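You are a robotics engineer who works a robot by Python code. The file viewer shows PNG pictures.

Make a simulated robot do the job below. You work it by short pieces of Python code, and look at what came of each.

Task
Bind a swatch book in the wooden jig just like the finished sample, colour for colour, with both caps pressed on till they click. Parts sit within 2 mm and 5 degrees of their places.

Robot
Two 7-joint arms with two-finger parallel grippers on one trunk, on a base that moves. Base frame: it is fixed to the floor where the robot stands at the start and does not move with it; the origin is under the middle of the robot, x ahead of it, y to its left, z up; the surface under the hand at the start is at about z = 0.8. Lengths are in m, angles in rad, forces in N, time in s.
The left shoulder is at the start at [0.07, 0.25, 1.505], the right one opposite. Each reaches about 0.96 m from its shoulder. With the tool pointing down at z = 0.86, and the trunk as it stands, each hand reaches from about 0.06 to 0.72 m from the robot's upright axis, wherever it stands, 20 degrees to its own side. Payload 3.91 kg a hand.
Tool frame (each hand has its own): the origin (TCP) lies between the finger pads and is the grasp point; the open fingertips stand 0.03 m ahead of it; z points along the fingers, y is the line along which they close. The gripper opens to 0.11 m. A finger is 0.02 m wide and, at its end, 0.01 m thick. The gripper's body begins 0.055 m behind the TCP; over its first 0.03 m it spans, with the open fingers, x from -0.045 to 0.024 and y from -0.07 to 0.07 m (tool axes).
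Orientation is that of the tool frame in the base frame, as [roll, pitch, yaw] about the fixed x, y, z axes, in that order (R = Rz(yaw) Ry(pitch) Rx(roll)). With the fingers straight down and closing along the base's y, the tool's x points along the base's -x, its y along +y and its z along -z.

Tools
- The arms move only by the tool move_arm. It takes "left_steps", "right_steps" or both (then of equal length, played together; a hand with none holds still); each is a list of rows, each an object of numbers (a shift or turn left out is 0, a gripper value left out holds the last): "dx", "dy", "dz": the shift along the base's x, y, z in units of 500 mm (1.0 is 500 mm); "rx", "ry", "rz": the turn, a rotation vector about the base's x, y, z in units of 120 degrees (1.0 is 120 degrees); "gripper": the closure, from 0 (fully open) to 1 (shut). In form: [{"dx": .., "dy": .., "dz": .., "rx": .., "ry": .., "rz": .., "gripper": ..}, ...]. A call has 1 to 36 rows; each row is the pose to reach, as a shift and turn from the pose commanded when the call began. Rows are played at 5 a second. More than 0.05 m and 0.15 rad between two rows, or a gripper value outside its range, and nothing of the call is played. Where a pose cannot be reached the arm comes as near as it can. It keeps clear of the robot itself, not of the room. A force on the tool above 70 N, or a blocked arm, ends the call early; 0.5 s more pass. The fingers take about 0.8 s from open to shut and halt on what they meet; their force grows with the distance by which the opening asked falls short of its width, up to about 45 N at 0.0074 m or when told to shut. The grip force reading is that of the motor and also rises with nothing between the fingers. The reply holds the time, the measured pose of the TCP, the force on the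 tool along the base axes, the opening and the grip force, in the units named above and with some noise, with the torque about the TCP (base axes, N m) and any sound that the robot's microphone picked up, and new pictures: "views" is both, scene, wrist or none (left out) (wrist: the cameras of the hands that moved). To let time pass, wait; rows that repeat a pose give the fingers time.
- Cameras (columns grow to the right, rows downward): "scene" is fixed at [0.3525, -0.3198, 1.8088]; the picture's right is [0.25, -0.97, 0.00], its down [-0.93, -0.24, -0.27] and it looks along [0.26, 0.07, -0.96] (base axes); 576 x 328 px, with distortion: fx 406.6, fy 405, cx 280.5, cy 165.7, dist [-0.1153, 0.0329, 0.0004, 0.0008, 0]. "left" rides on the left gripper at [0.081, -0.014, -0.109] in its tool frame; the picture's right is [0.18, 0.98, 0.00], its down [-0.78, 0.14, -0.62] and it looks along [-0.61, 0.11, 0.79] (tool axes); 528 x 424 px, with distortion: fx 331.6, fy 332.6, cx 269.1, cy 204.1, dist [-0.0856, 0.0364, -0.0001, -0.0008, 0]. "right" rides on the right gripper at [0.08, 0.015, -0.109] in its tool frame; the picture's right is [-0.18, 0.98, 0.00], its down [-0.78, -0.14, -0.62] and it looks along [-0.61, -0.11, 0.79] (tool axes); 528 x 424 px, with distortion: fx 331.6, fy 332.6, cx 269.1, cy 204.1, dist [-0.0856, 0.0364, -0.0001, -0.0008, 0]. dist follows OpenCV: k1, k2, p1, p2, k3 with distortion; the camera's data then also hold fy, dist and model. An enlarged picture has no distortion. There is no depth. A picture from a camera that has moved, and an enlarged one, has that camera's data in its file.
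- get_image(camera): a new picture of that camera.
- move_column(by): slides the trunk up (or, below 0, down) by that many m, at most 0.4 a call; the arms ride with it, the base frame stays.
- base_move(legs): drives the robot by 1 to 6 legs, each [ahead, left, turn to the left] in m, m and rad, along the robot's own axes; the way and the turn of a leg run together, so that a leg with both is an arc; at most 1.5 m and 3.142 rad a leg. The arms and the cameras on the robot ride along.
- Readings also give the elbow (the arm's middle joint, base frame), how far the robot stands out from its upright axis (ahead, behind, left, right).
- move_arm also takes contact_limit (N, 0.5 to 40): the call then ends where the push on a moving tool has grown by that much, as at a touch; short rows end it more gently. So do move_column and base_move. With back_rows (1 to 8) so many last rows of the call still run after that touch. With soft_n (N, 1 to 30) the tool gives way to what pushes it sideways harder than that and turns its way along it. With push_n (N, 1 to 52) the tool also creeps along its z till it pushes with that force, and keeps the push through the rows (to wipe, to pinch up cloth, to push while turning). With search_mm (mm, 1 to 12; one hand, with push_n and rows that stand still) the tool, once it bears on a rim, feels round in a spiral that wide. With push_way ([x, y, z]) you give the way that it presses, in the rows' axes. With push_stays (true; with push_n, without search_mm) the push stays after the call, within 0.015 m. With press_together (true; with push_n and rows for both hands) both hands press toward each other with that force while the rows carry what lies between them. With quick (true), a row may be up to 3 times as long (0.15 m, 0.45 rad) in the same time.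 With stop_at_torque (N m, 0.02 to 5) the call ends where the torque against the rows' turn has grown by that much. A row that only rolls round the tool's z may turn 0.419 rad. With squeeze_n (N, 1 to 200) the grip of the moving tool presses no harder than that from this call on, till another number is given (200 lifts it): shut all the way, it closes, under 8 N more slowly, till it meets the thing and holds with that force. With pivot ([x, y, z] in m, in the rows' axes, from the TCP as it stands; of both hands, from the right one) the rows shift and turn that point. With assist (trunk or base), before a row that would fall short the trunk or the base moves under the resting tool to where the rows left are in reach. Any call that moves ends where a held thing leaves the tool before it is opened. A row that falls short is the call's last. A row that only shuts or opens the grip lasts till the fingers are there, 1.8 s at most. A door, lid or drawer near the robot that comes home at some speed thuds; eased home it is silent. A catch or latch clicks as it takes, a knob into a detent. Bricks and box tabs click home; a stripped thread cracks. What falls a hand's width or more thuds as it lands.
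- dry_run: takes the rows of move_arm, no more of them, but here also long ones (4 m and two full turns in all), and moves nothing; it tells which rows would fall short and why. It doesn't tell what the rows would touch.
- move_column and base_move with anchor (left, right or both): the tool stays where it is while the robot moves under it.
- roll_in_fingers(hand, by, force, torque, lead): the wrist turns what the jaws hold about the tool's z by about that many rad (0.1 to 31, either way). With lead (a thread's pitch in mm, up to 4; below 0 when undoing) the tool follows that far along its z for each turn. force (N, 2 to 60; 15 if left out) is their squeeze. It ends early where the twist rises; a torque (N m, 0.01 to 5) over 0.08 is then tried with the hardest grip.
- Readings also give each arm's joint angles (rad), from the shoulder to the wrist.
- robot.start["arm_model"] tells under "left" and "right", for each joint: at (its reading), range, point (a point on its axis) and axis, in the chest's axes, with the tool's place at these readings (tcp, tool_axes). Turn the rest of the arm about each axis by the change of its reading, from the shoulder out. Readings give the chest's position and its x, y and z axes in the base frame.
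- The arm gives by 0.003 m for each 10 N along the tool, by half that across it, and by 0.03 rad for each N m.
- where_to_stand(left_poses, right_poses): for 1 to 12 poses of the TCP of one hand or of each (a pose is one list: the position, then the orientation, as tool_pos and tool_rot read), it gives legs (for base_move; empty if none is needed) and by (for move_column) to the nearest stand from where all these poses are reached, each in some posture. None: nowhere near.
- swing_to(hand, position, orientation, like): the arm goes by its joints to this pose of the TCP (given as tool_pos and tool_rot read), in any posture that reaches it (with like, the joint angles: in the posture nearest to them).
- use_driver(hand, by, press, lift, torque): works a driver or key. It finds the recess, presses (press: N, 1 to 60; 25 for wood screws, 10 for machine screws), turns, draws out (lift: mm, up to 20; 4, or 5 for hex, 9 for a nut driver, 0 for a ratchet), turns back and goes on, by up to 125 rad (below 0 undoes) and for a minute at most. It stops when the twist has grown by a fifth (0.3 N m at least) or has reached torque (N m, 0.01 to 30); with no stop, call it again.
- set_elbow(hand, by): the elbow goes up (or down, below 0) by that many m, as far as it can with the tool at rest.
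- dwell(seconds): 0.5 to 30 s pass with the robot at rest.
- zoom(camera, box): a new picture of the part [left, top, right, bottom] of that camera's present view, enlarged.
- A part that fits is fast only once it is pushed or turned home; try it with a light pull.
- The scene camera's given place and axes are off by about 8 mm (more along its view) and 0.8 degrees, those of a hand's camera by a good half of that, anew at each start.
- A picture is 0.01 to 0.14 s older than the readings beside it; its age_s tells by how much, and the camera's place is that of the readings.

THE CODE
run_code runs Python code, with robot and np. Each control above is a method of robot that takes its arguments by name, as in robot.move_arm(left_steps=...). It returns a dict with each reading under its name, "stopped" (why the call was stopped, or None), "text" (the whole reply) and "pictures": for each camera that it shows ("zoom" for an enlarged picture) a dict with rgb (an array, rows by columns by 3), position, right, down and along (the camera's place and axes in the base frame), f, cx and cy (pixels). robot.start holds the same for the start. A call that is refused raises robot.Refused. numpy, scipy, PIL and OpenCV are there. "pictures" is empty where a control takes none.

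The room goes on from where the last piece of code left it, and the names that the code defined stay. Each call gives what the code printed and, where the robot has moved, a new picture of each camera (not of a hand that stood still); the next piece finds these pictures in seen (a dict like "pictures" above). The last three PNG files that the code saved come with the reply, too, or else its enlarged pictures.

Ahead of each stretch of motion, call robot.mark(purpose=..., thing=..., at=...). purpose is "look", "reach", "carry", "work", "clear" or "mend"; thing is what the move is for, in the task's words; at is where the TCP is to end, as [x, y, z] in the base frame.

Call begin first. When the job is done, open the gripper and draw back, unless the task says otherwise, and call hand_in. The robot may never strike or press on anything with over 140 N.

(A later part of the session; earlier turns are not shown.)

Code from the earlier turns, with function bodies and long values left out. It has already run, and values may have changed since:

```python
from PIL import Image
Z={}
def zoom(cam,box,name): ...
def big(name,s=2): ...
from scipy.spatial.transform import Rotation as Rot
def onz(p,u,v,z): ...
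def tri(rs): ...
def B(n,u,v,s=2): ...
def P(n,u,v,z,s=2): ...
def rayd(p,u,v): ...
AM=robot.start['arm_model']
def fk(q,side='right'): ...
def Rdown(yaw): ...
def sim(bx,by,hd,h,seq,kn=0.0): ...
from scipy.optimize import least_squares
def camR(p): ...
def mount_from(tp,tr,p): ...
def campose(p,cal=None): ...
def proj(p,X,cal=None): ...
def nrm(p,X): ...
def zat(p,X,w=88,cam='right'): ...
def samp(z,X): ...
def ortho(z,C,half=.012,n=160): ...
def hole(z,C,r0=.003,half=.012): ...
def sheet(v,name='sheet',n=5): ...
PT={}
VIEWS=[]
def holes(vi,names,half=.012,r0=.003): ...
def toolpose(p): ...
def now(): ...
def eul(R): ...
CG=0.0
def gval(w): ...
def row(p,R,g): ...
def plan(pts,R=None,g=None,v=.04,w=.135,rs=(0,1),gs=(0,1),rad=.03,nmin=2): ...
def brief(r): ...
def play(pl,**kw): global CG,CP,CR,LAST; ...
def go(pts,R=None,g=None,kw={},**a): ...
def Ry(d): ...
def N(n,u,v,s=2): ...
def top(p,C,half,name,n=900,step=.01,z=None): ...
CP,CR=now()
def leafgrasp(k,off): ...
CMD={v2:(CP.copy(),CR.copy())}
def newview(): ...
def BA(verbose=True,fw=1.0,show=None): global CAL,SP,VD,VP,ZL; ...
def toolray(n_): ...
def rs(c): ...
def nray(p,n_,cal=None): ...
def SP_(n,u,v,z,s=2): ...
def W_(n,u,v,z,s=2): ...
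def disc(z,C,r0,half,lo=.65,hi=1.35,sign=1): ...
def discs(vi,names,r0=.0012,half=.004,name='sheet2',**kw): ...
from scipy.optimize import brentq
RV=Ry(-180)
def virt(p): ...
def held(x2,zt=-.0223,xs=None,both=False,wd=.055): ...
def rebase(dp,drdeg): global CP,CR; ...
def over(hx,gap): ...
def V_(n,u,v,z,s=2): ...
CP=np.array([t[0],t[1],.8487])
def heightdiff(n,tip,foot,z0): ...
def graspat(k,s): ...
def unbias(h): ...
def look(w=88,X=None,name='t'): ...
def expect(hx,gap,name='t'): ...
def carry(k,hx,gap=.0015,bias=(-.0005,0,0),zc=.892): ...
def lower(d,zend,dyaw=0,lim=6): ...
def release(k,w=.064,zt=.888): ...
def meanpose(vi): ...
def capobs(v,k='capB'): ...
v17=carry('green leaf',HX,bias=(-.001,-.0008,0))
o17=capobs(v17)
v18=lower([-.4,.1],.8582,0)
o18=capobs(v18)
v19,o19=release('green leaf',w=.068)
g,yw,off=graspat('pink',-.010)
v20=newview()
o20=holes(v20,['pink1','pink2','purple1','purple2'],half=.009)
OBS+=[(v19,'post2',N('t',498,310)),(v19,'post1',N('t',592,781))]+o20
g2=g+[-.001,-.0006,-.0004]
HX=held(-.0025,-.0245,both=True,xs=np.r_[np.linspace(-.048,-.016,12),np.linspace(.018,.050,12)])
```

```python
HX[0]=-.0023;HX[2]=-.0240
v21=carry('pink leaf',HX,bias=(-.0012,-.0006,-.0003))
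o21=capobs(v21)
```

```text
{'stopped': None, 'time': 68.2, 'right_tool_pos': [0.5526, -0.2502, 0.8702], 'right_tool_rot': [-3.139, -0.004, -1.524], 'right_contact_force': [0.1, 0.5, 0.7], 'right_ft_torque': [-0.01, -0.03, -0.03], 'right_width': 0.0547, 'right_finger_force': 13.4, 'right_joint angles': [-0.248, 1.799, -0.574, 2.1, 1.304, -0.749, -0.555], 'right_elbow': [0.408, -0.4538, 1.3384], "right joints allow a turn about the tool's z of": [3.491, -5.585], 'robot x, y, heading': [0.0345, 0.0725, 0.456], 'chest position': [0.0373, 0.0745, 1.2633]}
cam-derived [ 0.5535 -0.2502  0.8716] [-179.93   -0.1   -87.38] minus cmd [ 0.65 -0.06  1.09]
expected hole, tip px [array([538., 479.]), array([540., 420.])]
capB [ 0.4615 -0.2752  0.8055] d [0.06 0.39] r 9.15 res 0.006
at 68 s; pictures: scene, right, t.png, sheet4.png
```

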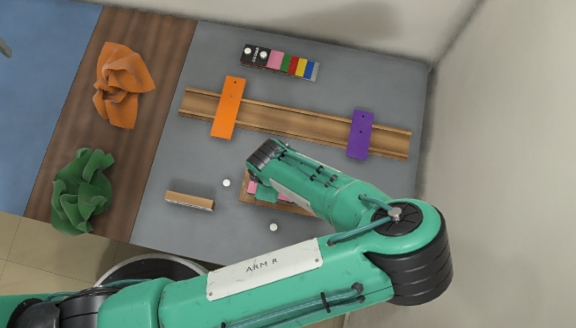

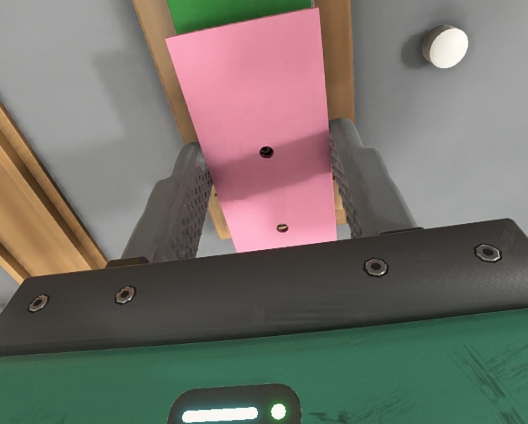

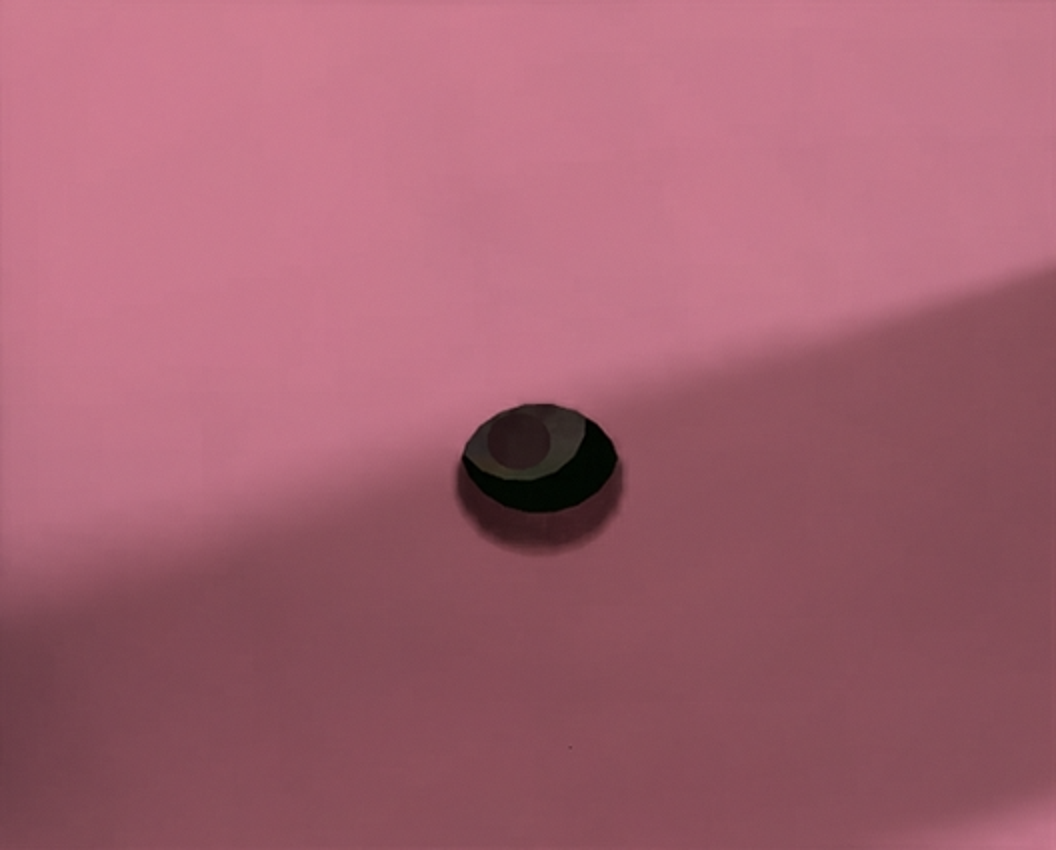

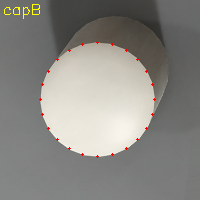

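```python
OBS+=o21+[(v21,'post2',N('t',519,441),5e-4)]
v22=lower([.9,.3],.8603,0)
o22=capobs(v22)
for z in (.805,.8125,.82): print(z,SP_('cover',220,155,z,1),SP_('cover',328,178,z,1))
```

```text
{'stopped': None, 'time': 69.4, 'right_tool_pos': [0.5542, -0.2487, 0.8587], 'right_tool_rot': [-3.141, -0.003, -1.526], 'right_contact_force': [-1.0, 0.8, 0.9], 'right_ft_torque': [0.0, 0.04, -0.01], 'right_width': 0.0547, 'right_finger_force': 13.6, 'right_joint angles': [-0.26, 1.758, -0.557, 2.079, 1.281, -0.771, -0.559], 'right_elbow': [0.4045, -0.4584, 1.3236], "right joints allow a turn about the tool's z of": [3.491, -5.585], 'robot x, y, heading': [0.0345, 0.0725, 0.456], 'chest position': [0.0369, 0.0747, 1.2634]}
cam-derived [ 0.5548 -0.25    0.859 ] [-179.98   -0.11  -87.34] minus cmd [ 1.1  -0.16 -1.26]
capB [ 0.4623 -0.2766  0.8055] d [ 0.82 -1.06] r 9.06 res 0.013
0.805 [ 0.4237 -0.389   0.805 ] [ 0.426  -0.4341  0.805 ]
0.8125 [ 0.4231 -0.3885  0.8125] [ 0.4254 -0.4333  0.8125]
0.82 [ 0.4226 -0.388   0.82  ] [ 0.4248 -0.4325  0.82  ]
at 69 s; pictures: scene, right, t.png, sheet4.png
```

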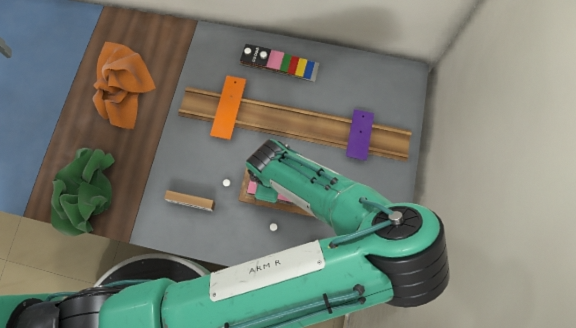

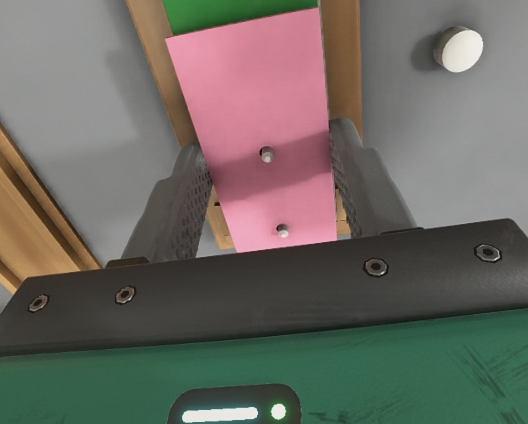

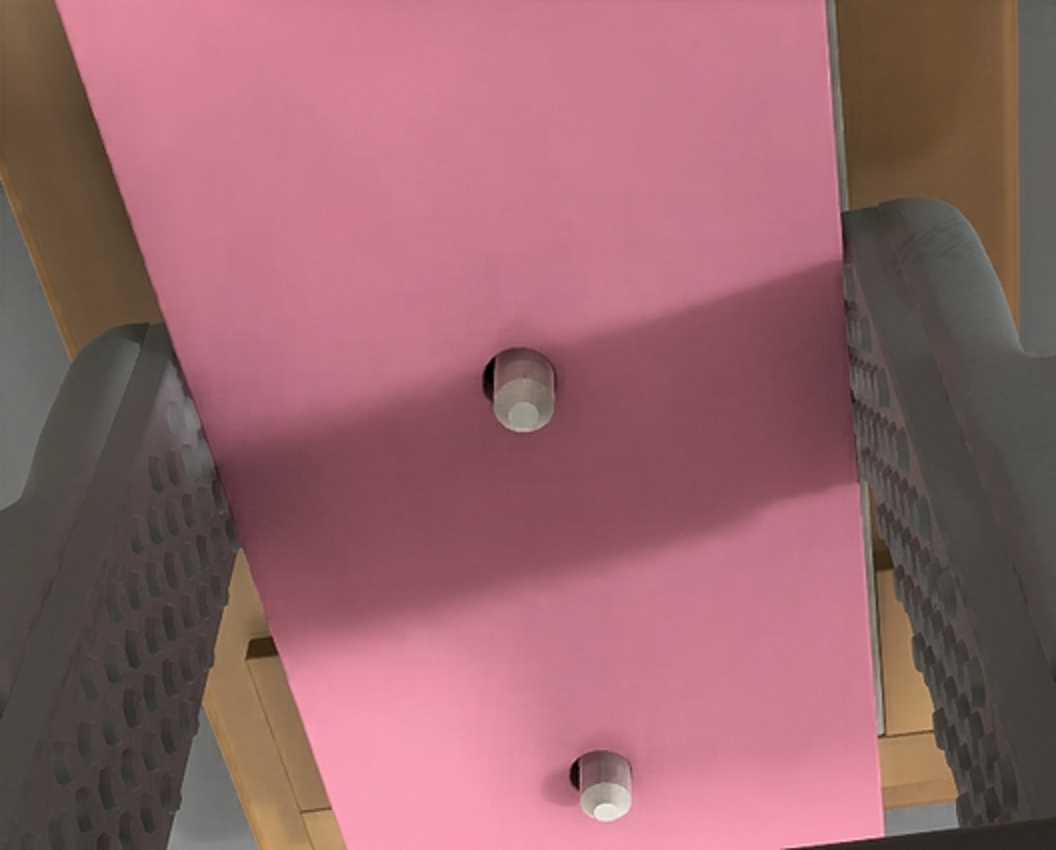

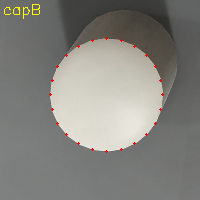

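```python
OBS+=o22+[(v22,'post2',N('t',523,415),4e-4),(v22,'post1',N('t',606,811),4e-4)]
v23,o23=release('pink leaf',w=.068)
OBS+=capobs(v23)
PT['cover1']=SP_('cover',220,155,.811,1);PT['cover2']=SP_('cover',328,178,.811,1)
def sim2(pl):
    Rb=np.array(LAST['chest axes']).T;ob=np.array(LAST['chest position']);q=np.array(LAST['right_joint angles']);lo,hi=np.array(AM['right']['range']).T
    for tp,R_,_ in pl:
        tp_=Rb.T@(tp-ob);tR=Rb.T@R_
        for it in range(60):
            p,R,pts,axs=fk(q);e=np.r_[tp_-p,Rot.from_matrix(tR@R.T).as_rotvec()]
            s=max(np.linalg.norm(e[:3])/.005,np.linalg.norm(e[3:])/.02,1)
            J=np.vstack([np.cross(axs,p-pts).T,axs.T]);q=np.clip(q+J.T@np.linalg.solve(J@J.T+1e-5*np.eye(6),e/s),lo,hi)
            if np.linalg.norm(e)<1e-4:break
        print(tp.round(3),'err %.4f'%np.linalg.norm(e),'elbow',(Rb@pts[3]+ob).round(2),q.round(2),'smin %.3f'%np.linalg.svd(J)[1][-1])
gc=(PT['cover1']+PT['cover2'])/2;gc[2]=.87
pl=plan([gc+[0,0,.02],gc],Ry(-87.2))
sim2(pl+[(gc-[0,0,.035],Ry(-87.2),0)])
print(robot.dry_run(right_steps=[row(*q) for q in pl+[(gc-[0,0,.035],Ry(-87.2),CG)]])['text'])
```

```text
{'stopped': None, 'time': 71.1, 'right_tool_pos': [0.5529, -0.2496, 0.8868], 'right_tool_rot': [-3.141, -0.003, -1.523], 'right_contact_force': [-0.1, -0.3, -0.1], 'right_ft_torque': [0.0, -0.02, 0.0], 'right_width': 0.0677, 'right_finger_force': 0.1, 'right_joint angles': [-0.223, 1.85, -0.592, 2.119, 1.354, -0.733, -0.571], 'right_elbow': [0.4079, -0.449, 1.3575], "right joints allow a turn about the tool's z of": [3.491, -6.283], 'robot x, y, heading': [0.0345, 0.0725, 0.456], 'chest position': [0.0371, 0.0747, 1.2633]}
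cam-derived [ 0.5541 -0.251   0.8879] [-180.     -0.07  -87.32] minus cmd [ 0.33 -1.2  -0.12]
post1 [ 0.5527 -0.2062  0.8422] d [0.37 0.69] r 1.26 res 0.039
post2 [ 0.5548 -0.2513  0.8423] d [0.47 0.48] r 1.45 res 0.093
capB [ 0.4613 -0.2758  0.8055] d [-0.12 -0.28] r 9.16 res 0.006
[ 0.546 -0.259  0.888] err 0.0000 elbow [ 0.41 -0.45  1.36] [-0.22  1.87 -0.63  2.12  1.37 -0.7  -0.59] smin 0.127
[ 0.528 -0.282  0.888] err 0.0001 elbow [ 0.41 -0.44  1.39] [-0.2   1.94 -0.74  2.14  1.37 -0.58 -0.6 ] smin 0.118
[ 0.506 -0.309  0.889] err 0.0001 elbow [ 0.4  -0.43  1.41] [-0.19  2.   -0.87  2.15  1.35 -0.46 -0.62] smin 0.096
[ 0.485 -0.336  0.889] err 0.0000 elbow [ 0.4  -0.43  1.43] [-0.18  2.05 -0.98  2.16  1.33 -0.35 -0.64] smin 0.076
[ 0.463 -0.363  0.889] err 0.0000 elbow [ 0.4  -0.42  1.44] [-0.18  2.08 -1.09  2.16  1.31 -0.25 -0.66] smin 0.059
[ 0.441 -0.39   0.89 ] err 0.0000 elbow [ 0.4  -0.42  1.45] [-0.18  2.1  -1.19  2.14  1.28 -0.16 -0.68] smin 0.047
[ 0.425 -0.411  0.882] err 0.0000 elbow [ 0.39 -0.43  1.44] [-0.15  2.08 -1.28  2.12  1.23 -0.11 -0.68] smin 0.047
[ 0.424 -0.411  0.87 ] err 0.0000 elbow [ 0.38 -0.44  1.43] [-0.1   2.04 -1.31  2.1   1.19 -0.15 -0.66] smin 0.051
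[ 0.424 -0.411  0.835] err 0.0000 elbow [ 0.37 -0.46  1.39] [-0.    1.94 -1.37  2.04  1.08 -0.21 -0.59] smin 0.059
every row is in reach
at 71 s; pictures: scene, right, t.png, sheet2.png, sheet4.png
```

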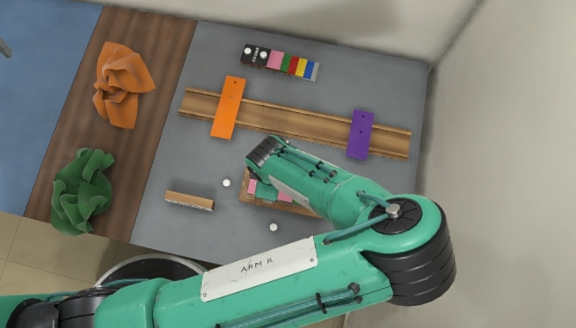

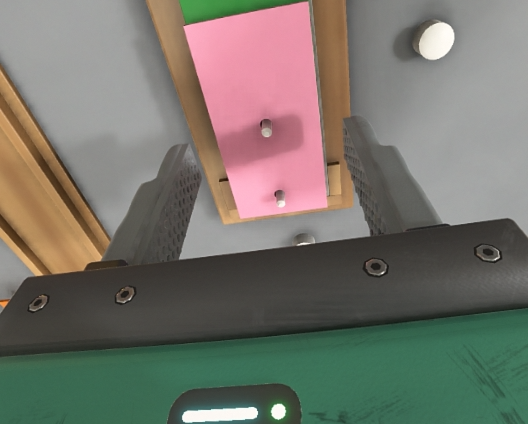

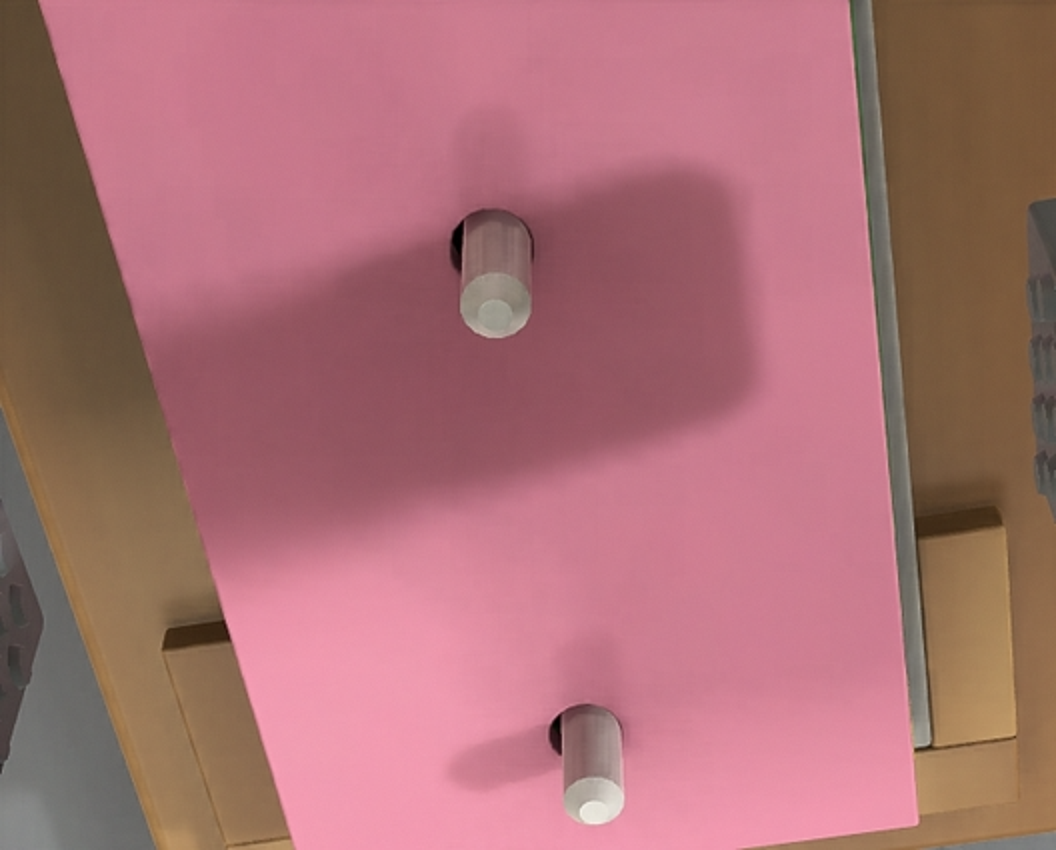

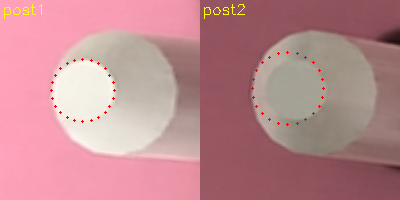

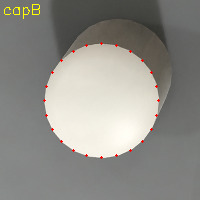

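```python
OBS+=[(v23,'post2',N('t',495,316)),(v23,'post1',N('t',594,812))]
print('post above pink',heightdiff('t',(495,316),(497,240),PT['post2'][2]),heightdiff('t',(594,812),(591,728),PT['post2'][2]))
robot.mark(purpose='reach',thing='black cover',at=[float(gc[0]),float(gc[1]),.836])
r=play(pl)
v24=newview();o24=holes(v24,['cover1','cover2'],half=.009)
Z['t']=zat(VIEWS[v24],gc-[0,0,.06],260);Image.fromarray(Z['t']['rgb']).save('t.png');big('t')
```

```text
post above pink 12.60528868480737 11.700228635952104
{'stopped': None, 'time': 73.1, 'right_tool_pos': [0.4251, -0.4107, 0.8698], 'right_tool_rot': [3.14, -0.002, -1.525], 'right_contact_force': [1.0, -0.6, 0.6], 'right_ft_torque': [0.01, 0.05, 0.0], 'right_width': 0.0677, 'right_finger_force': 0.0, 'right_joint angles': [-0.075, 2.046, -1.333, 2.11, 1.119, -0.15, -0.599], 'right_elbow': [0.3814, -0.4399, 1.4271], "right joints allow a turn about the tool's z of": [4.014, -5.236], 'robot x, y, heading': [0.0345, 0.0725, 0.456], 'chest position': [0.037, 0.0743, 1.2633]}
cam-derived [ 0.4252 -0.4118  0.8685] [179.94  -0.11 -87.26] minus cmd [ 0.81 -0.75 -1.48]
cover1 [ 0.4235 -0.387   0.811 ] d [0.29 1.59] r 3.20 res 0.061
cover2 [ 0.4256 -0.4324  0.811 ] d [0.12 1.08] r 3.28 res 0.086
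at 73 s; pictures: scene, right, sheet.png, t.png
```

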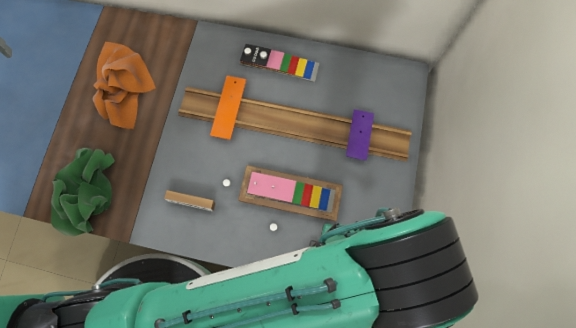

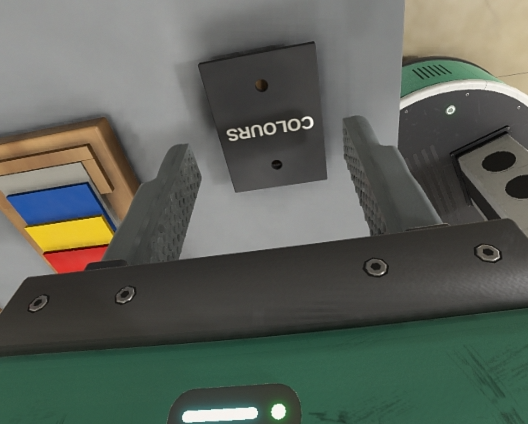

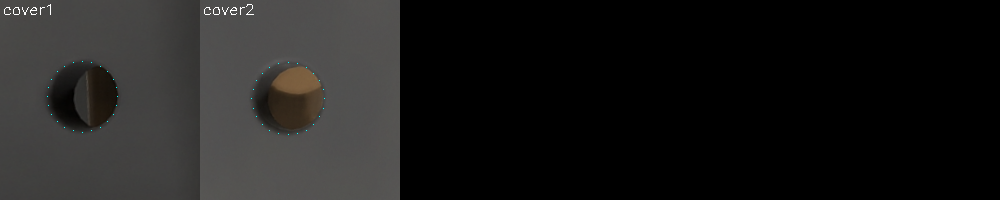

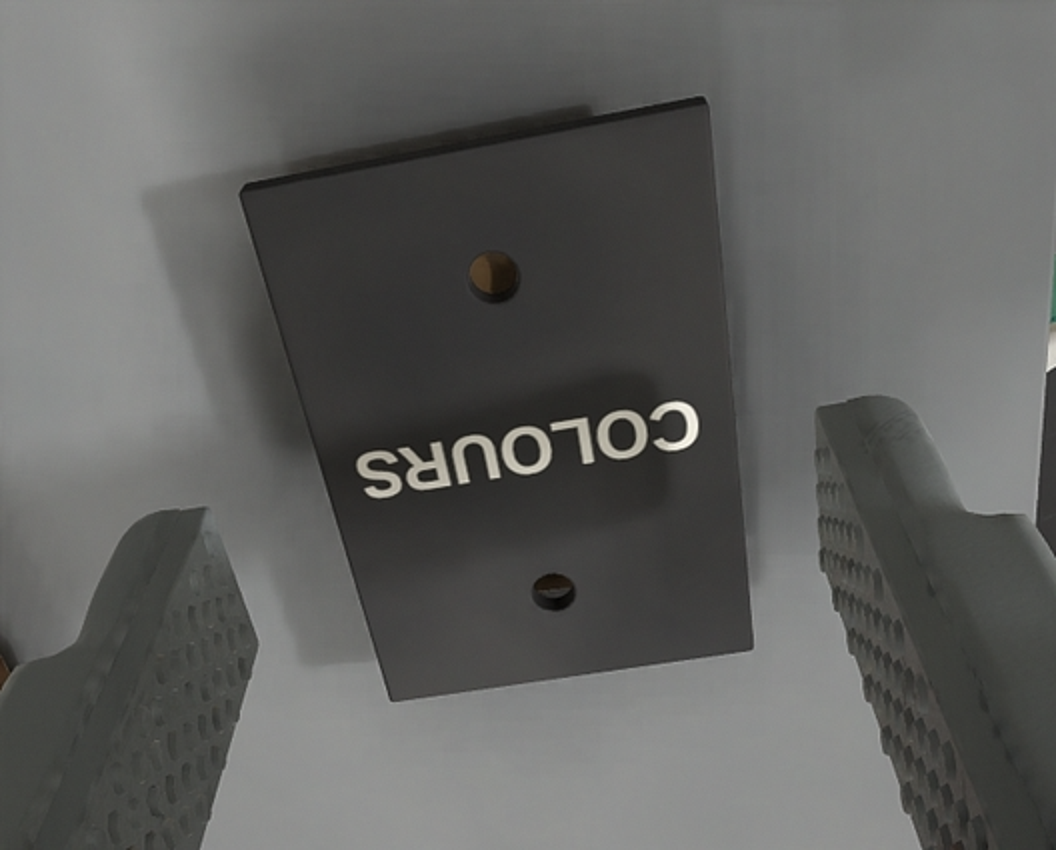

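```python
cs=[(240,193),(708,105),(753,649),(391,701)]
for z in (-.055,-.056,-.057):
    q=np.array([V_('t',*c,z) for c in cs]);print(z,(np.linalg.norm(q-np.roll(q,-1,0),axis=1)*1e3).round(2),(q.mean(0)*1e3).round(2))
zc=brentq(lambda z:np.linalg.norm((lambda q:q-np.roll(q,-1,0))(np.array([V_('t',*c,z) for c in cs])),axis=1)[[0,2]].mean()-.055,-.07,-.04)
q=np.array([V_('t',*c,zc) for c in cs]).mean(0);print(q)
g2=CP+CR@RV.T@q+[0,0,.0243];print(g2)
assert abs(g2[2]-.8375)<.002
r=play(plan([g2],v=.013)+[(g2,CR,CG),(g2,CR,1.0)])
HX=held(-.0225,-.0245,both=True,xs=np.r_[np.linspace(-.034,-.014,10),np.linspace(.018,.034,10)])
```

```text
-0.055 [54.21 73.85 54.25 73.98] [  0.9    0.55 -55.  ]
-0.056 [54.55 74.32 54.59 74.45] [  1.36   0.47 -56.  ]
-0.057 [54.89 74.78 54.93 74.92] [  1.82   0.38 -57.  ]
[ 0.0019  0.0004 -0.0573]
[ 0.4239 -0.4091  0.837 ]
{'stopped': None, 'time': 75.6, 'right_tool_pos': [0.4246, -0.4081, 0.838], 'right_tool_rot': [3.141, 0.003, -1.526], 'right_contact_force': [-0.4, -0.1, 1.7], 'right_mean force': [-0.26, -0.22, 0.48], 'right_ft_torque': [-0.04, -0.06, 0.0], 'right_width': 0.0546, 'right_finger_force': 13.0, 'right_joint angles': [-0.002, 1.951, -1.379, 2.061, 1.028, -0.201, -0.539], 'right_elbow': [0.3763, -0.4582, 1.3936], "right joints allow a turn about the tool's z of": [4.014, -5.061], 'robot x, y, heading': [0.0345, 0.0725, 0.456], 'chest position': [0.0369, 0.0755, 1.2633]}
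cam-derived [ 0.4239 -0.4086  0.8389] [-179.99    0.3   -87.33] minus cmd [-0.05  0.49  1.86]
hole [-0.0232  0.     -0.0245] r 3.26 res 0.065
hole [ 0.0219  0.     -0.0245] r 3.24 res 0.053
held hole2 [-23.08  -0.09 -24.83] pitch,yaw deg [ 0.14 -0.08] med res 0.18 n out 2 of 44 [-0.3  2.4  7.   2.6]
at 76 s; pictures: scene, right, sheet3.png
```

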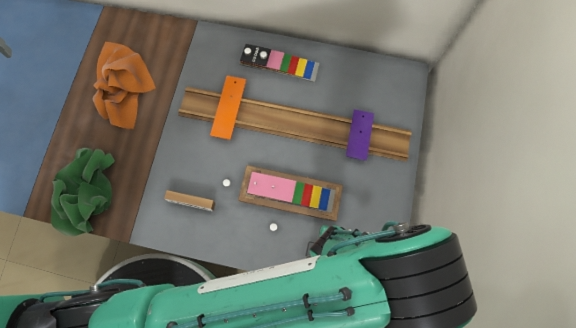

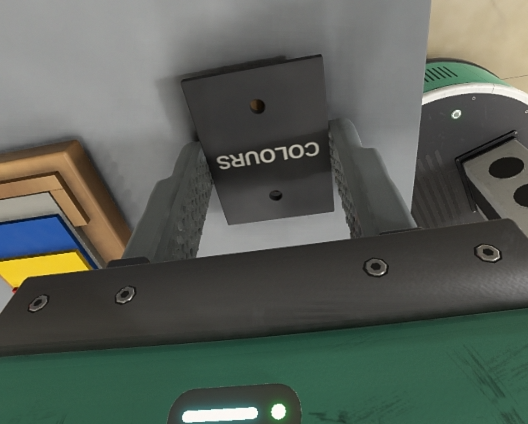

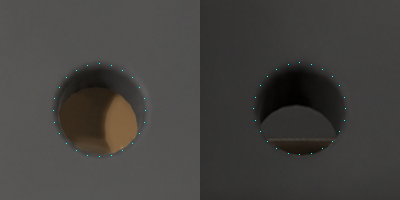

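```python
HX[0]=-.0230
v25=carry('black cover',HX,gap=.0018,bias=(-.0005,-.0003,0),zc=.888)
o25=capobs(v25)
z=zat(VIEWS[v25],PT['post1'],88);Z['u']=z;Image.fromarray(z['rgb']).save('u.png');big('u')
h1=HX.copy();h1[0]+=.045;print(expect(h1,.0018,'u'))
```

```text
{'stopped': None, 'time': 77.9, 'right_tool_pos': [0.5538, -0.2272, 0.8732], 'right_tool_rot': [3.139, 0.004, -1.526], 'right_contact_force': [1.1, 0.1, -0.7], 'right_ft_torque': [0.03, 0.02, 0.01], 'right_width': 0.0545, 'right_finger_force': 13.1, 'right_joint angles': [-0.169, 1.714, -0.571, 2.115, 1.271, -0.866, -0.538], 'right_elbow': [0.4016, -0.465, 1.3073], "right joints allow a turn about the tool's z of": [3.491, -5.236], 'robot x, y, heading': [0.0345, 0.0725, 0.456], 'chest position': [0.0377, 0.0756, 1.2649]}
cam-derived [ 0.5528 -0.2288  0.8727] [179.95   0.23 -87.35] minus cmd [0.11 0.39 0.79]
expected hole, tip px [array([537., 495.]), array([541., 442.])]
[array([542., 512.]), array([540., 443.])]
at 78 s; pictures: scene, right, t.png, u.png
```

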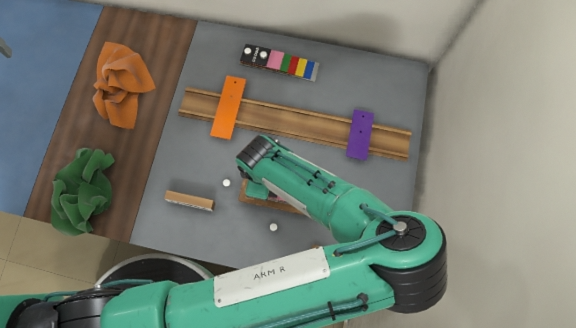

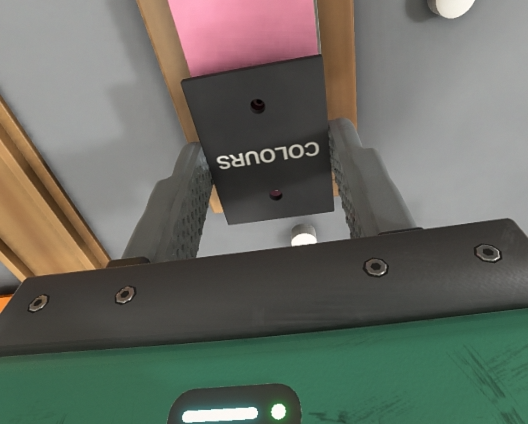

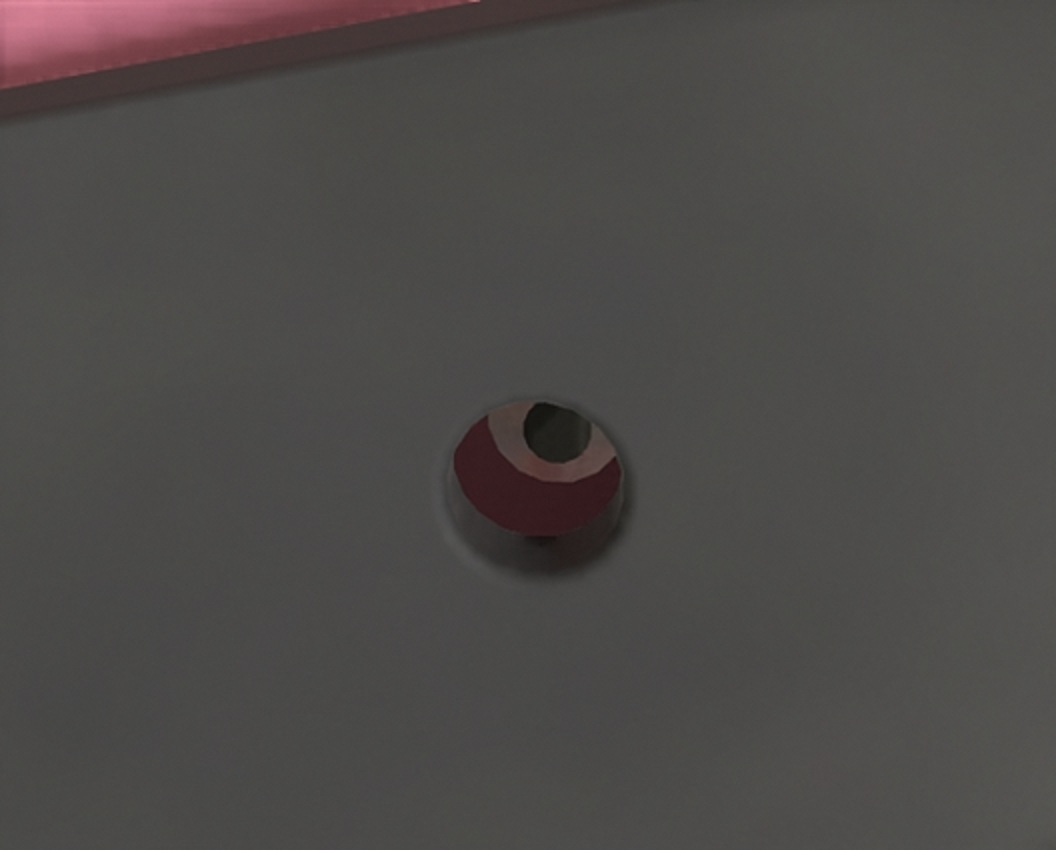

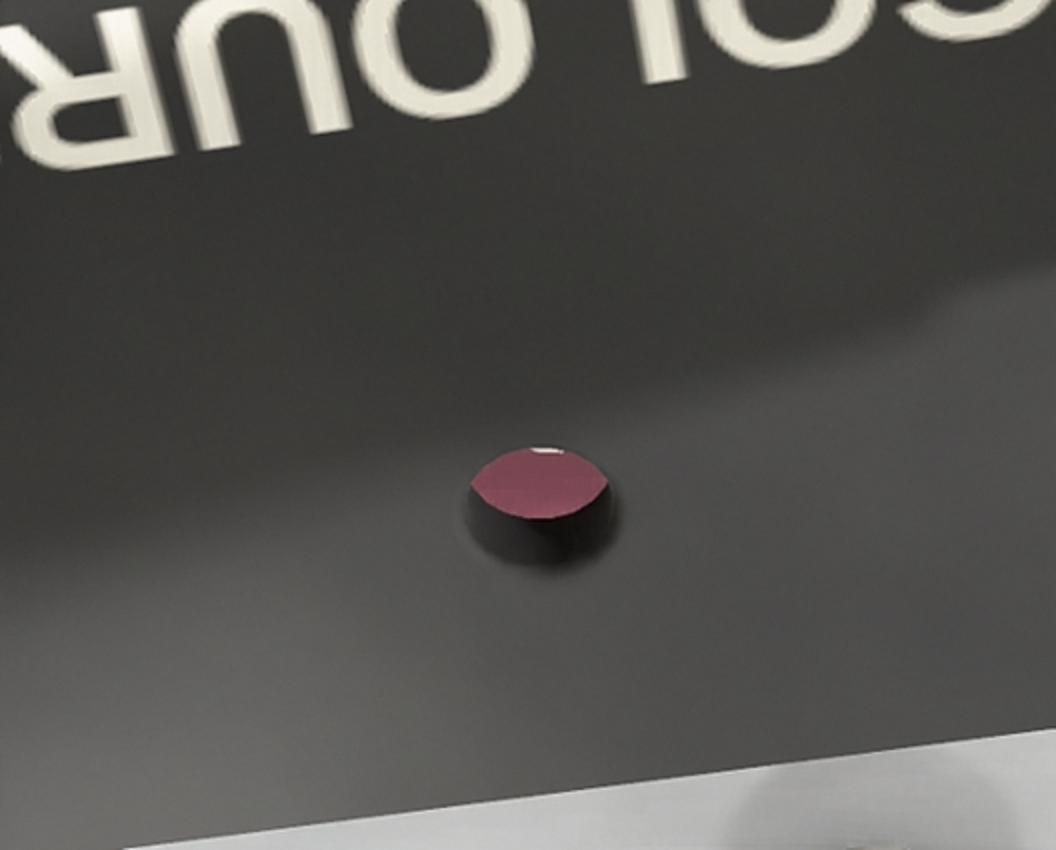

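```python
OBS+=[(v25,'post2',N('t',557,432),5e-4)]
Z['capA0']=zat(VIEWS[v25],[.542,-.131,.8055],88)
v26=lower([-.45,-.3],.8622,0)
```

```text
{'stopped': None, 'time': 79.0, 'right_tool_pos': [0.5531, -0.2286, 0.8631], 'right_tool_rot': [3.141, 0.004, -1.526], 'right_contact_force': [-0.3, 1.9, 1.1], 'right_ft_torque': [0.0, 0.03, -0.01], 'right_width': 0.0545, 'right_finger_force': 12.8, 'right_joint angles': [-0.176, 1.688, -0.571, 2.101, 1.248, -0.869, -0.539], 'right_elbow': [0.3991, -0.4688, 1.2963], "right joints allow a turn about the tool's z of": [3.491, -5.236], 'robot x, y, heading': [0.0345, 0.0726, 0.456], 'chest position': [0.0375, 0.076, 1.2649]}
cam-derived [ 0.5531 -0.2295  0.863 ] [179.96   0.23 -87.29] minus cmd [ 0.89 -0.09  0.8 ]
at 79 s; pictures: scene, right, t.png
```

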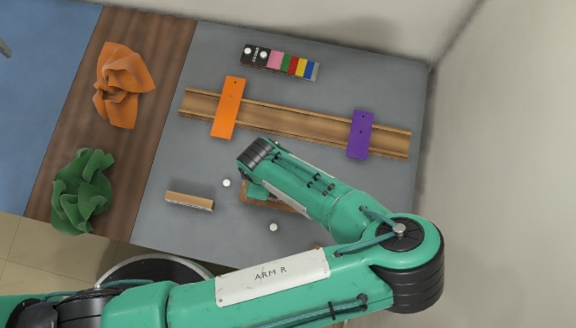

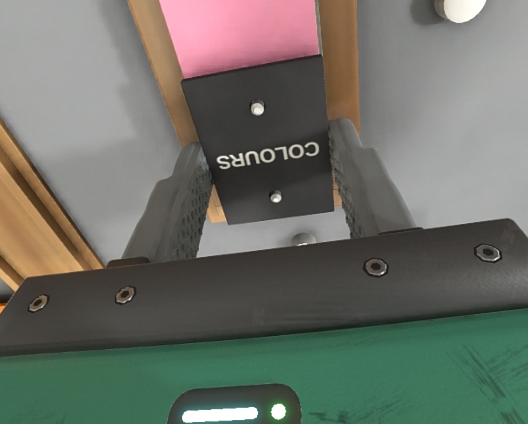

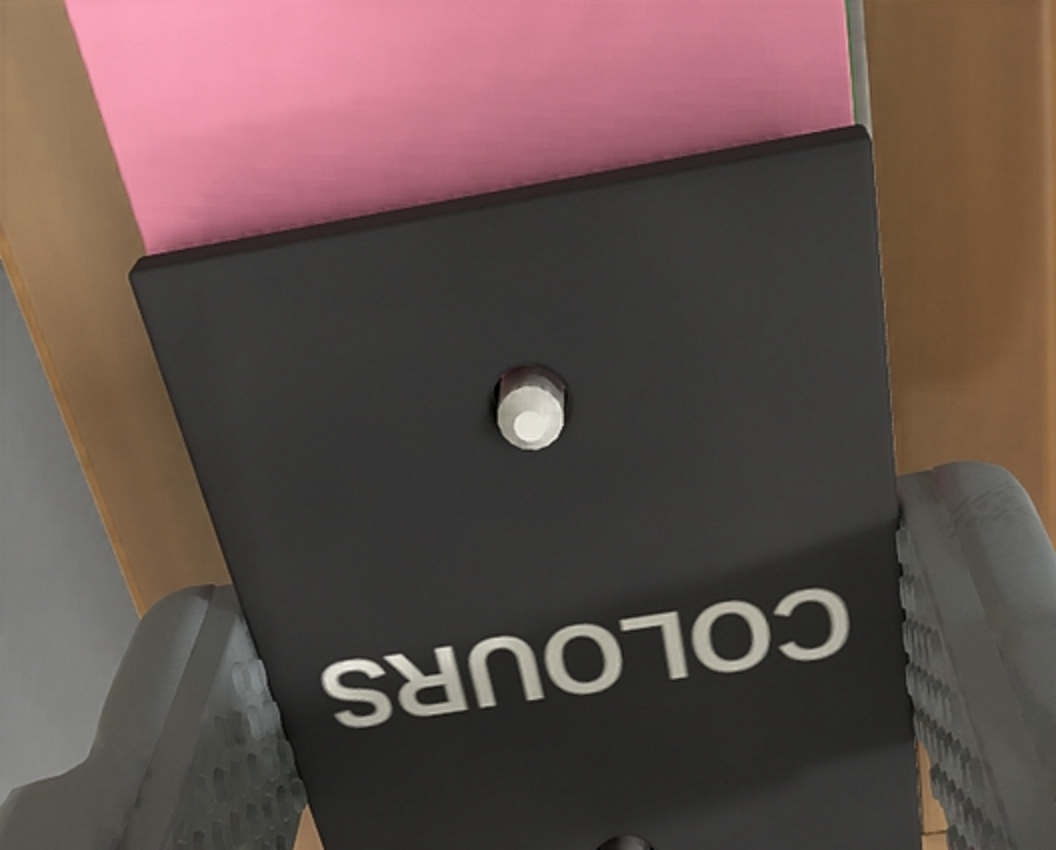

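```python
OBS+=discs(v26,['post1','post2'])
v27,o27=release('black cover',w=.063,zt=.886)
PT['capA']=SP_('jig',77,117,.8055,1);print(PT['capA'],SP_('jig',246,277,.8055,1))
Z['u']=zat(VIEWS[v27],PT['capA'],88);Image.fromarray(Z['u']['rgb']).save('u.png');big('u')
```

```text
post1 [ 0.5522 -0.2077  0.8422] d [-0.16 -0.77] r 1.24 res 0.027
post2 [ 0.5532 -0.2525  0.8423] d [-1.17 -0.72] r 1.45 res 0.104
{'stopped': None, 'time': 80.6, 'right_tool_pos': [0.5532, -0.2293, 0.8853], 'right_tool_rot': [-3.141, -0.005, -1.526], 'right_contact_force': [0.3, -0.3, -0.2], 'right_ft_torque': [0.01, -0.01, 0.01], 'right_width': 0.0631, 'right_finger_force': 0.1, 'right_joint angles': [-0.155, 1.754, -0.578, 2.135, 1.293, -0.86, -0.534], 'right_elbow': [0.4027, -0.4625, 1.3229], "right joints allow a turn about the tool's z of": [3.491, -5.411], 'robot x, y, heading': [0.0345, 0.0725, 0.456], 'chest position': [0.0376, 0.0758, 1.2649]}
cam-derived [ 0.5538 -0.2298  0.8847] [-179.98   -0.3   -87.4 ] minus cmd [ 1.61 -0.32 -1.33]
post1 [ 0.5529 -0.207   0.8422] d [ 0.59 -0.13] r 1.36 res 0.048
post2 [ 0.5537 -0.2517  0.8423] d [-0.63  0.15] r 1.22 res 0.157
[ 0.5415 -0.1324  0.8055] [ 0.4632 -0.2768  0.8055]
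at 81 s; pictures: scene, right, t.png, sheet2.png, u.png
```

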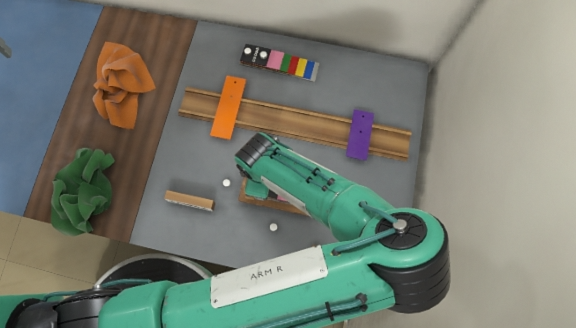

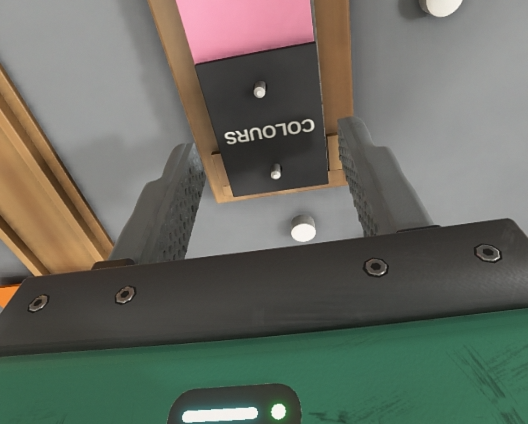

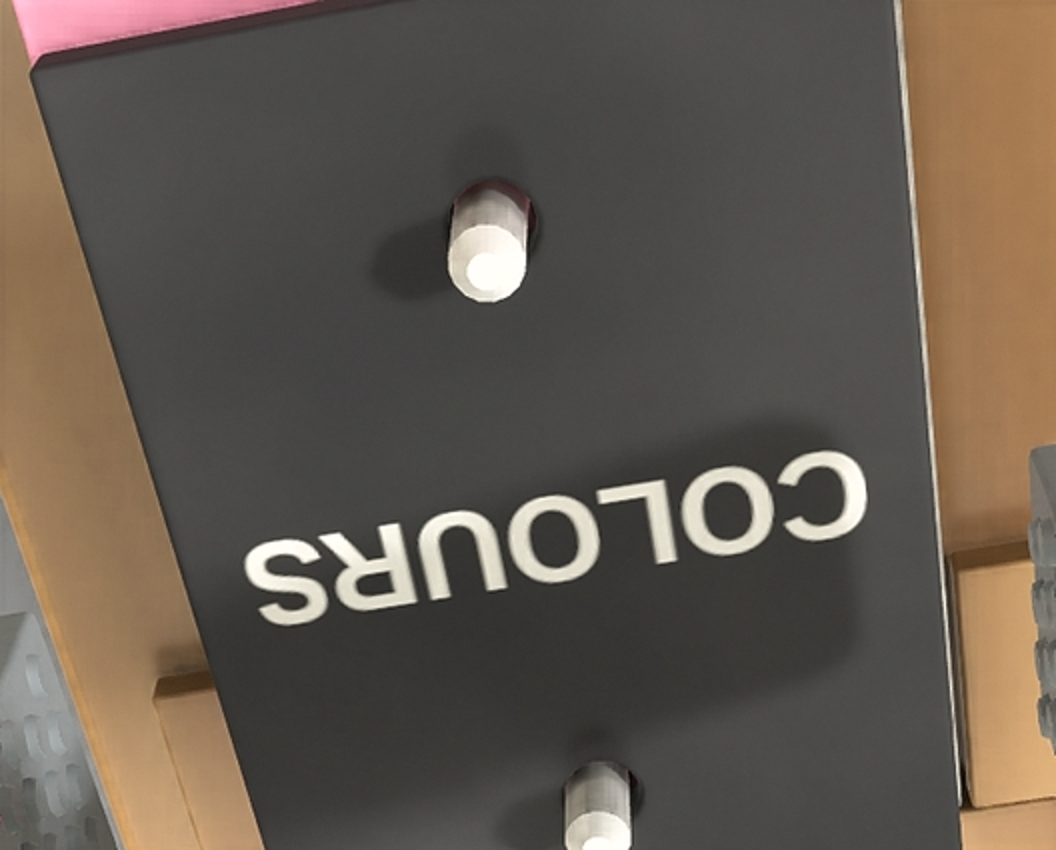

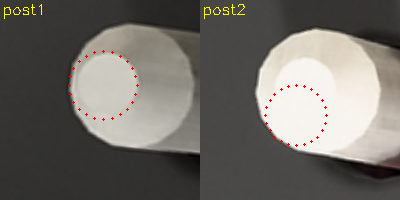

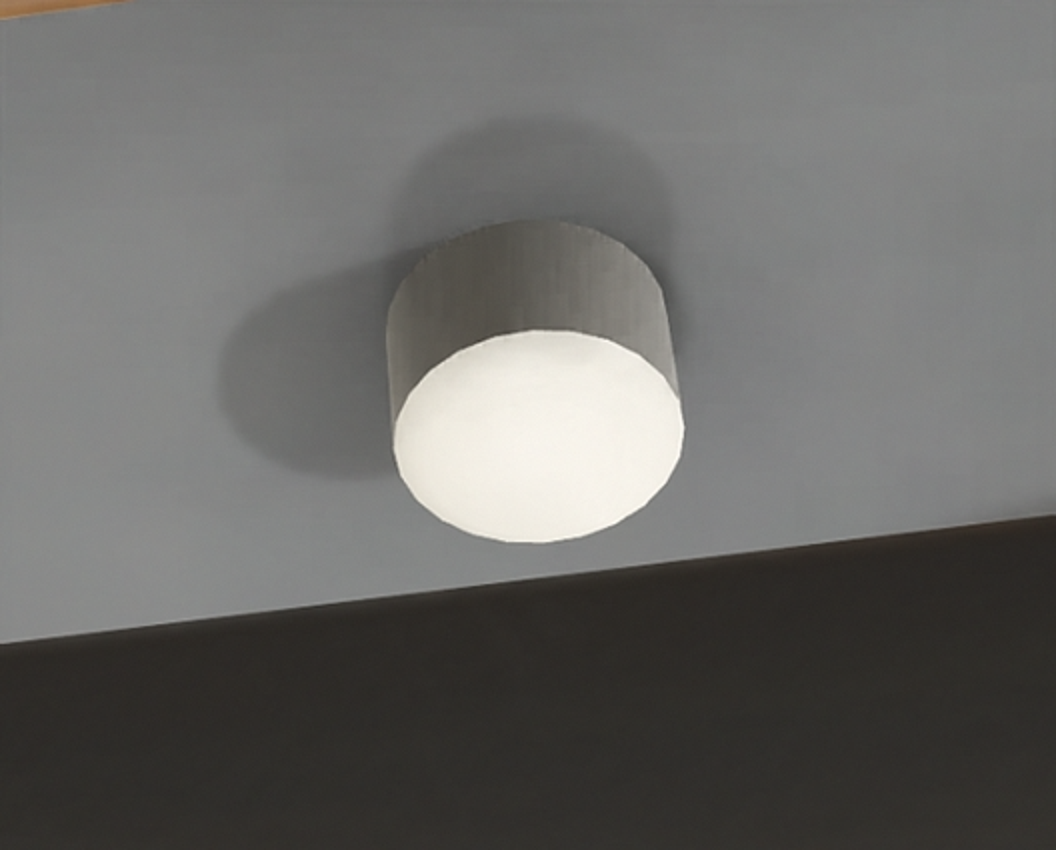

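```python
OBS=[o for o in OBS if not(o[0]==v26 and o[1]=='post2')]
OBS+=[(v27,'post2',N('t',485,270))]+[o+(5e-4,) for o in o27 if o[1]=='post1']+capobs(v27,'capA')
print('post above cover',heightdiff('t',(485,270),(492,212),PT['post2'][2]))
print('cap height',heightdiff('u',(538,330),(529,220),.8085))
BA(show=['post','capB'])
for z in (.8055,.807,.8085,.81):
    o,d=nray(Z['u'],N('u',539,437));C=o+d*(z-o[2])/d[2];c,rad,res,vis=disc(Z['u'],C,.009,.016,lo=.8,hi=1.2);print(z,c,rad)
print('view27 corr',VP[v27][0]-toolpose(VIEWS[v27])[0])
for i in list(CMD)[-7:]: print(i,((VP[i][0]-CMD[i][0])*1e3).round(2),np.degrees(Rot.from_matrix(VP[i][1]@CMD[i][1].T).as_rotvec()).round(2))
```

```text
capA [ 0.5407 -0.1309  0.8055] d [-0.73  1.44] r 9.08 res 0.012
post above cover 11.333315457399685
cap height 10.36077151000847
cal [ 0.34  2.37  9.24 -4.98 -0.06 -3.69] sd [0.19 0.22 0.29 1.14 1.   0.84] sp,zl,a [ 44.99 812.57   9.82] [0.05 0.36 0.14]
rms obs 0.33 max 1.70 (27, 'post1') finger rms 1.1
view d [[-0.   -0.   -0.   -0.   -0.    0.  ]
 [ 0.56 -0.53 -0.14 -0.12 -0.15  0.11]
 [ 0.25  0.34  0.28  0.13 -0.05 -0.06]
 [ 0.01  0.15 -0.64 -0.43 -0.03  0.39]]
capB [ 0.4615 -0.2757  0.8058] [0.38 0.33 0.76]
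post1 [ 0.5522 -0.2068  0.8422] [0.15 0.26 0.4 ]
post2 [ 0.5542 -0.2517  0.8422] [0.14 0.23 0.4 ]
0.8055 [ 0.5407 -0.1309  0.8055] 0.00908503529559279
0.807 [ 0.5407 -0.1323  0.807 ] 0.009006891885456303
0.8085 [ 0.5408 -0.1337  0.8085] 0.008930162116854126
0.81 [ 0.5408 -0.1351  0.81  ] 0.008859212337492404
view27 corr [-0.0006  0.0004 -0.0001]
21 [ 0.13 -0.15  0.45] [-0.17 -0.1   0.04]
22 [0.68 0.58 0.02] [-0.09 -0.09  0.04]
23 [-0.11 -0.76 -1.27] [-0.11 -0.    0.  ]
24 [ 0.57 -0.16 -0.62] [-0.11  0.07 -0.12]
25 [1.01 0.34 0.64] [ 0.22  0.1  -0.04]
26 [0.9  0.62 0.91] [ 0.24  0.04 -0.02]
27 [ 0.97  0.09 -1.39] [-0.32 -0.04 -0.05]
at 81 s; pictures: sheet4.png
```

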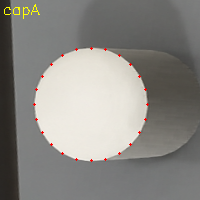

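```python
Z['t']=zat(VIEWS[v27],(PT['post1']+PT['post2'])/2-[0,.008,.008],230);Image.fromarray(Z['t']['rgb']).save('t.png');big('t')
```

```text
at 81 s; pictures: t.png
```

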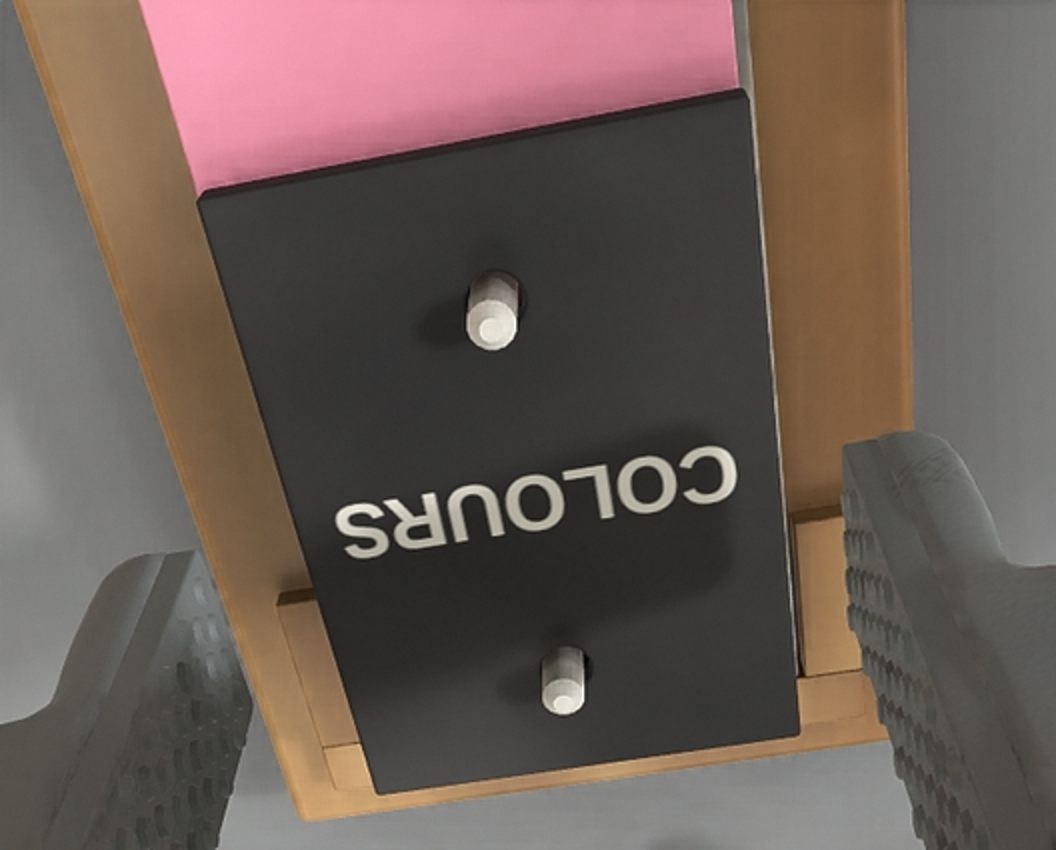

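```python
cs=[(197,202),(749,99),(800,736),(376,794)]
obj=np.array([[-.0375,-.0275,0],[-.0375,.0275,0],[.0375,.0275,0],[.0375,-.0275,0]])
def rc(x):
    X=obj@Rot.from_rotvec(x[3:]).as_matrix().T+x[:3];return (nrm(virt(Z['t']),X)-np.array([N('t',*c) for c in cs])).ravel()*1e3
f=least_squares(rc,[0,0,-.05,0,0,0]);print('cover in tool',f.x[:3]*1e3,np.degrees(f.x[3:]),f.fun)
zt=brentq(lambda z:np.linalg.norm(V_('t',490,329,z)-V_('t',564,703,z))-.045,-.06,-.03);print('tips',V_('t',490,329,zt)*1e3,V_('t',564,703,zt)*1e3)
for a,b in (((355,227),(370,242)),((367,177),(382,194)),((78,168),(101,186))):
    f0=SP_('sign',*b,.797,1);f=least_squares(lambda z:(SP_('sign',*a,z[0],1)-f0)[:2]*1e3,[.85]);print('sign',f0,f.x,f.fun)
```

```text
cover in tool [  0.5882   0.2655 -50.7291] [ 0.3315 -0.0121 -0.1587] [-0.0686 -0.0101  0.0713 -0.0734 -0.2856  0.088   0.2874  0.0227]
tips [-22.308   -0.0046 -42.3716] [ 22.6919  -0.0497 -42.3716]
sign [ 0.4632 -0.1206  0.797 ] [0.8364] [-0.0259  0.0146]
sign [ 0.4844 -0.1195  0.797 ] [0.8373] [-0.1135  0.0754]
sign [ 0.4569 -0.001   0.797 ] [0.8348] [ 0.7592 -0.2557]
at 81 s; pictures: none, as the robot has not moved
```

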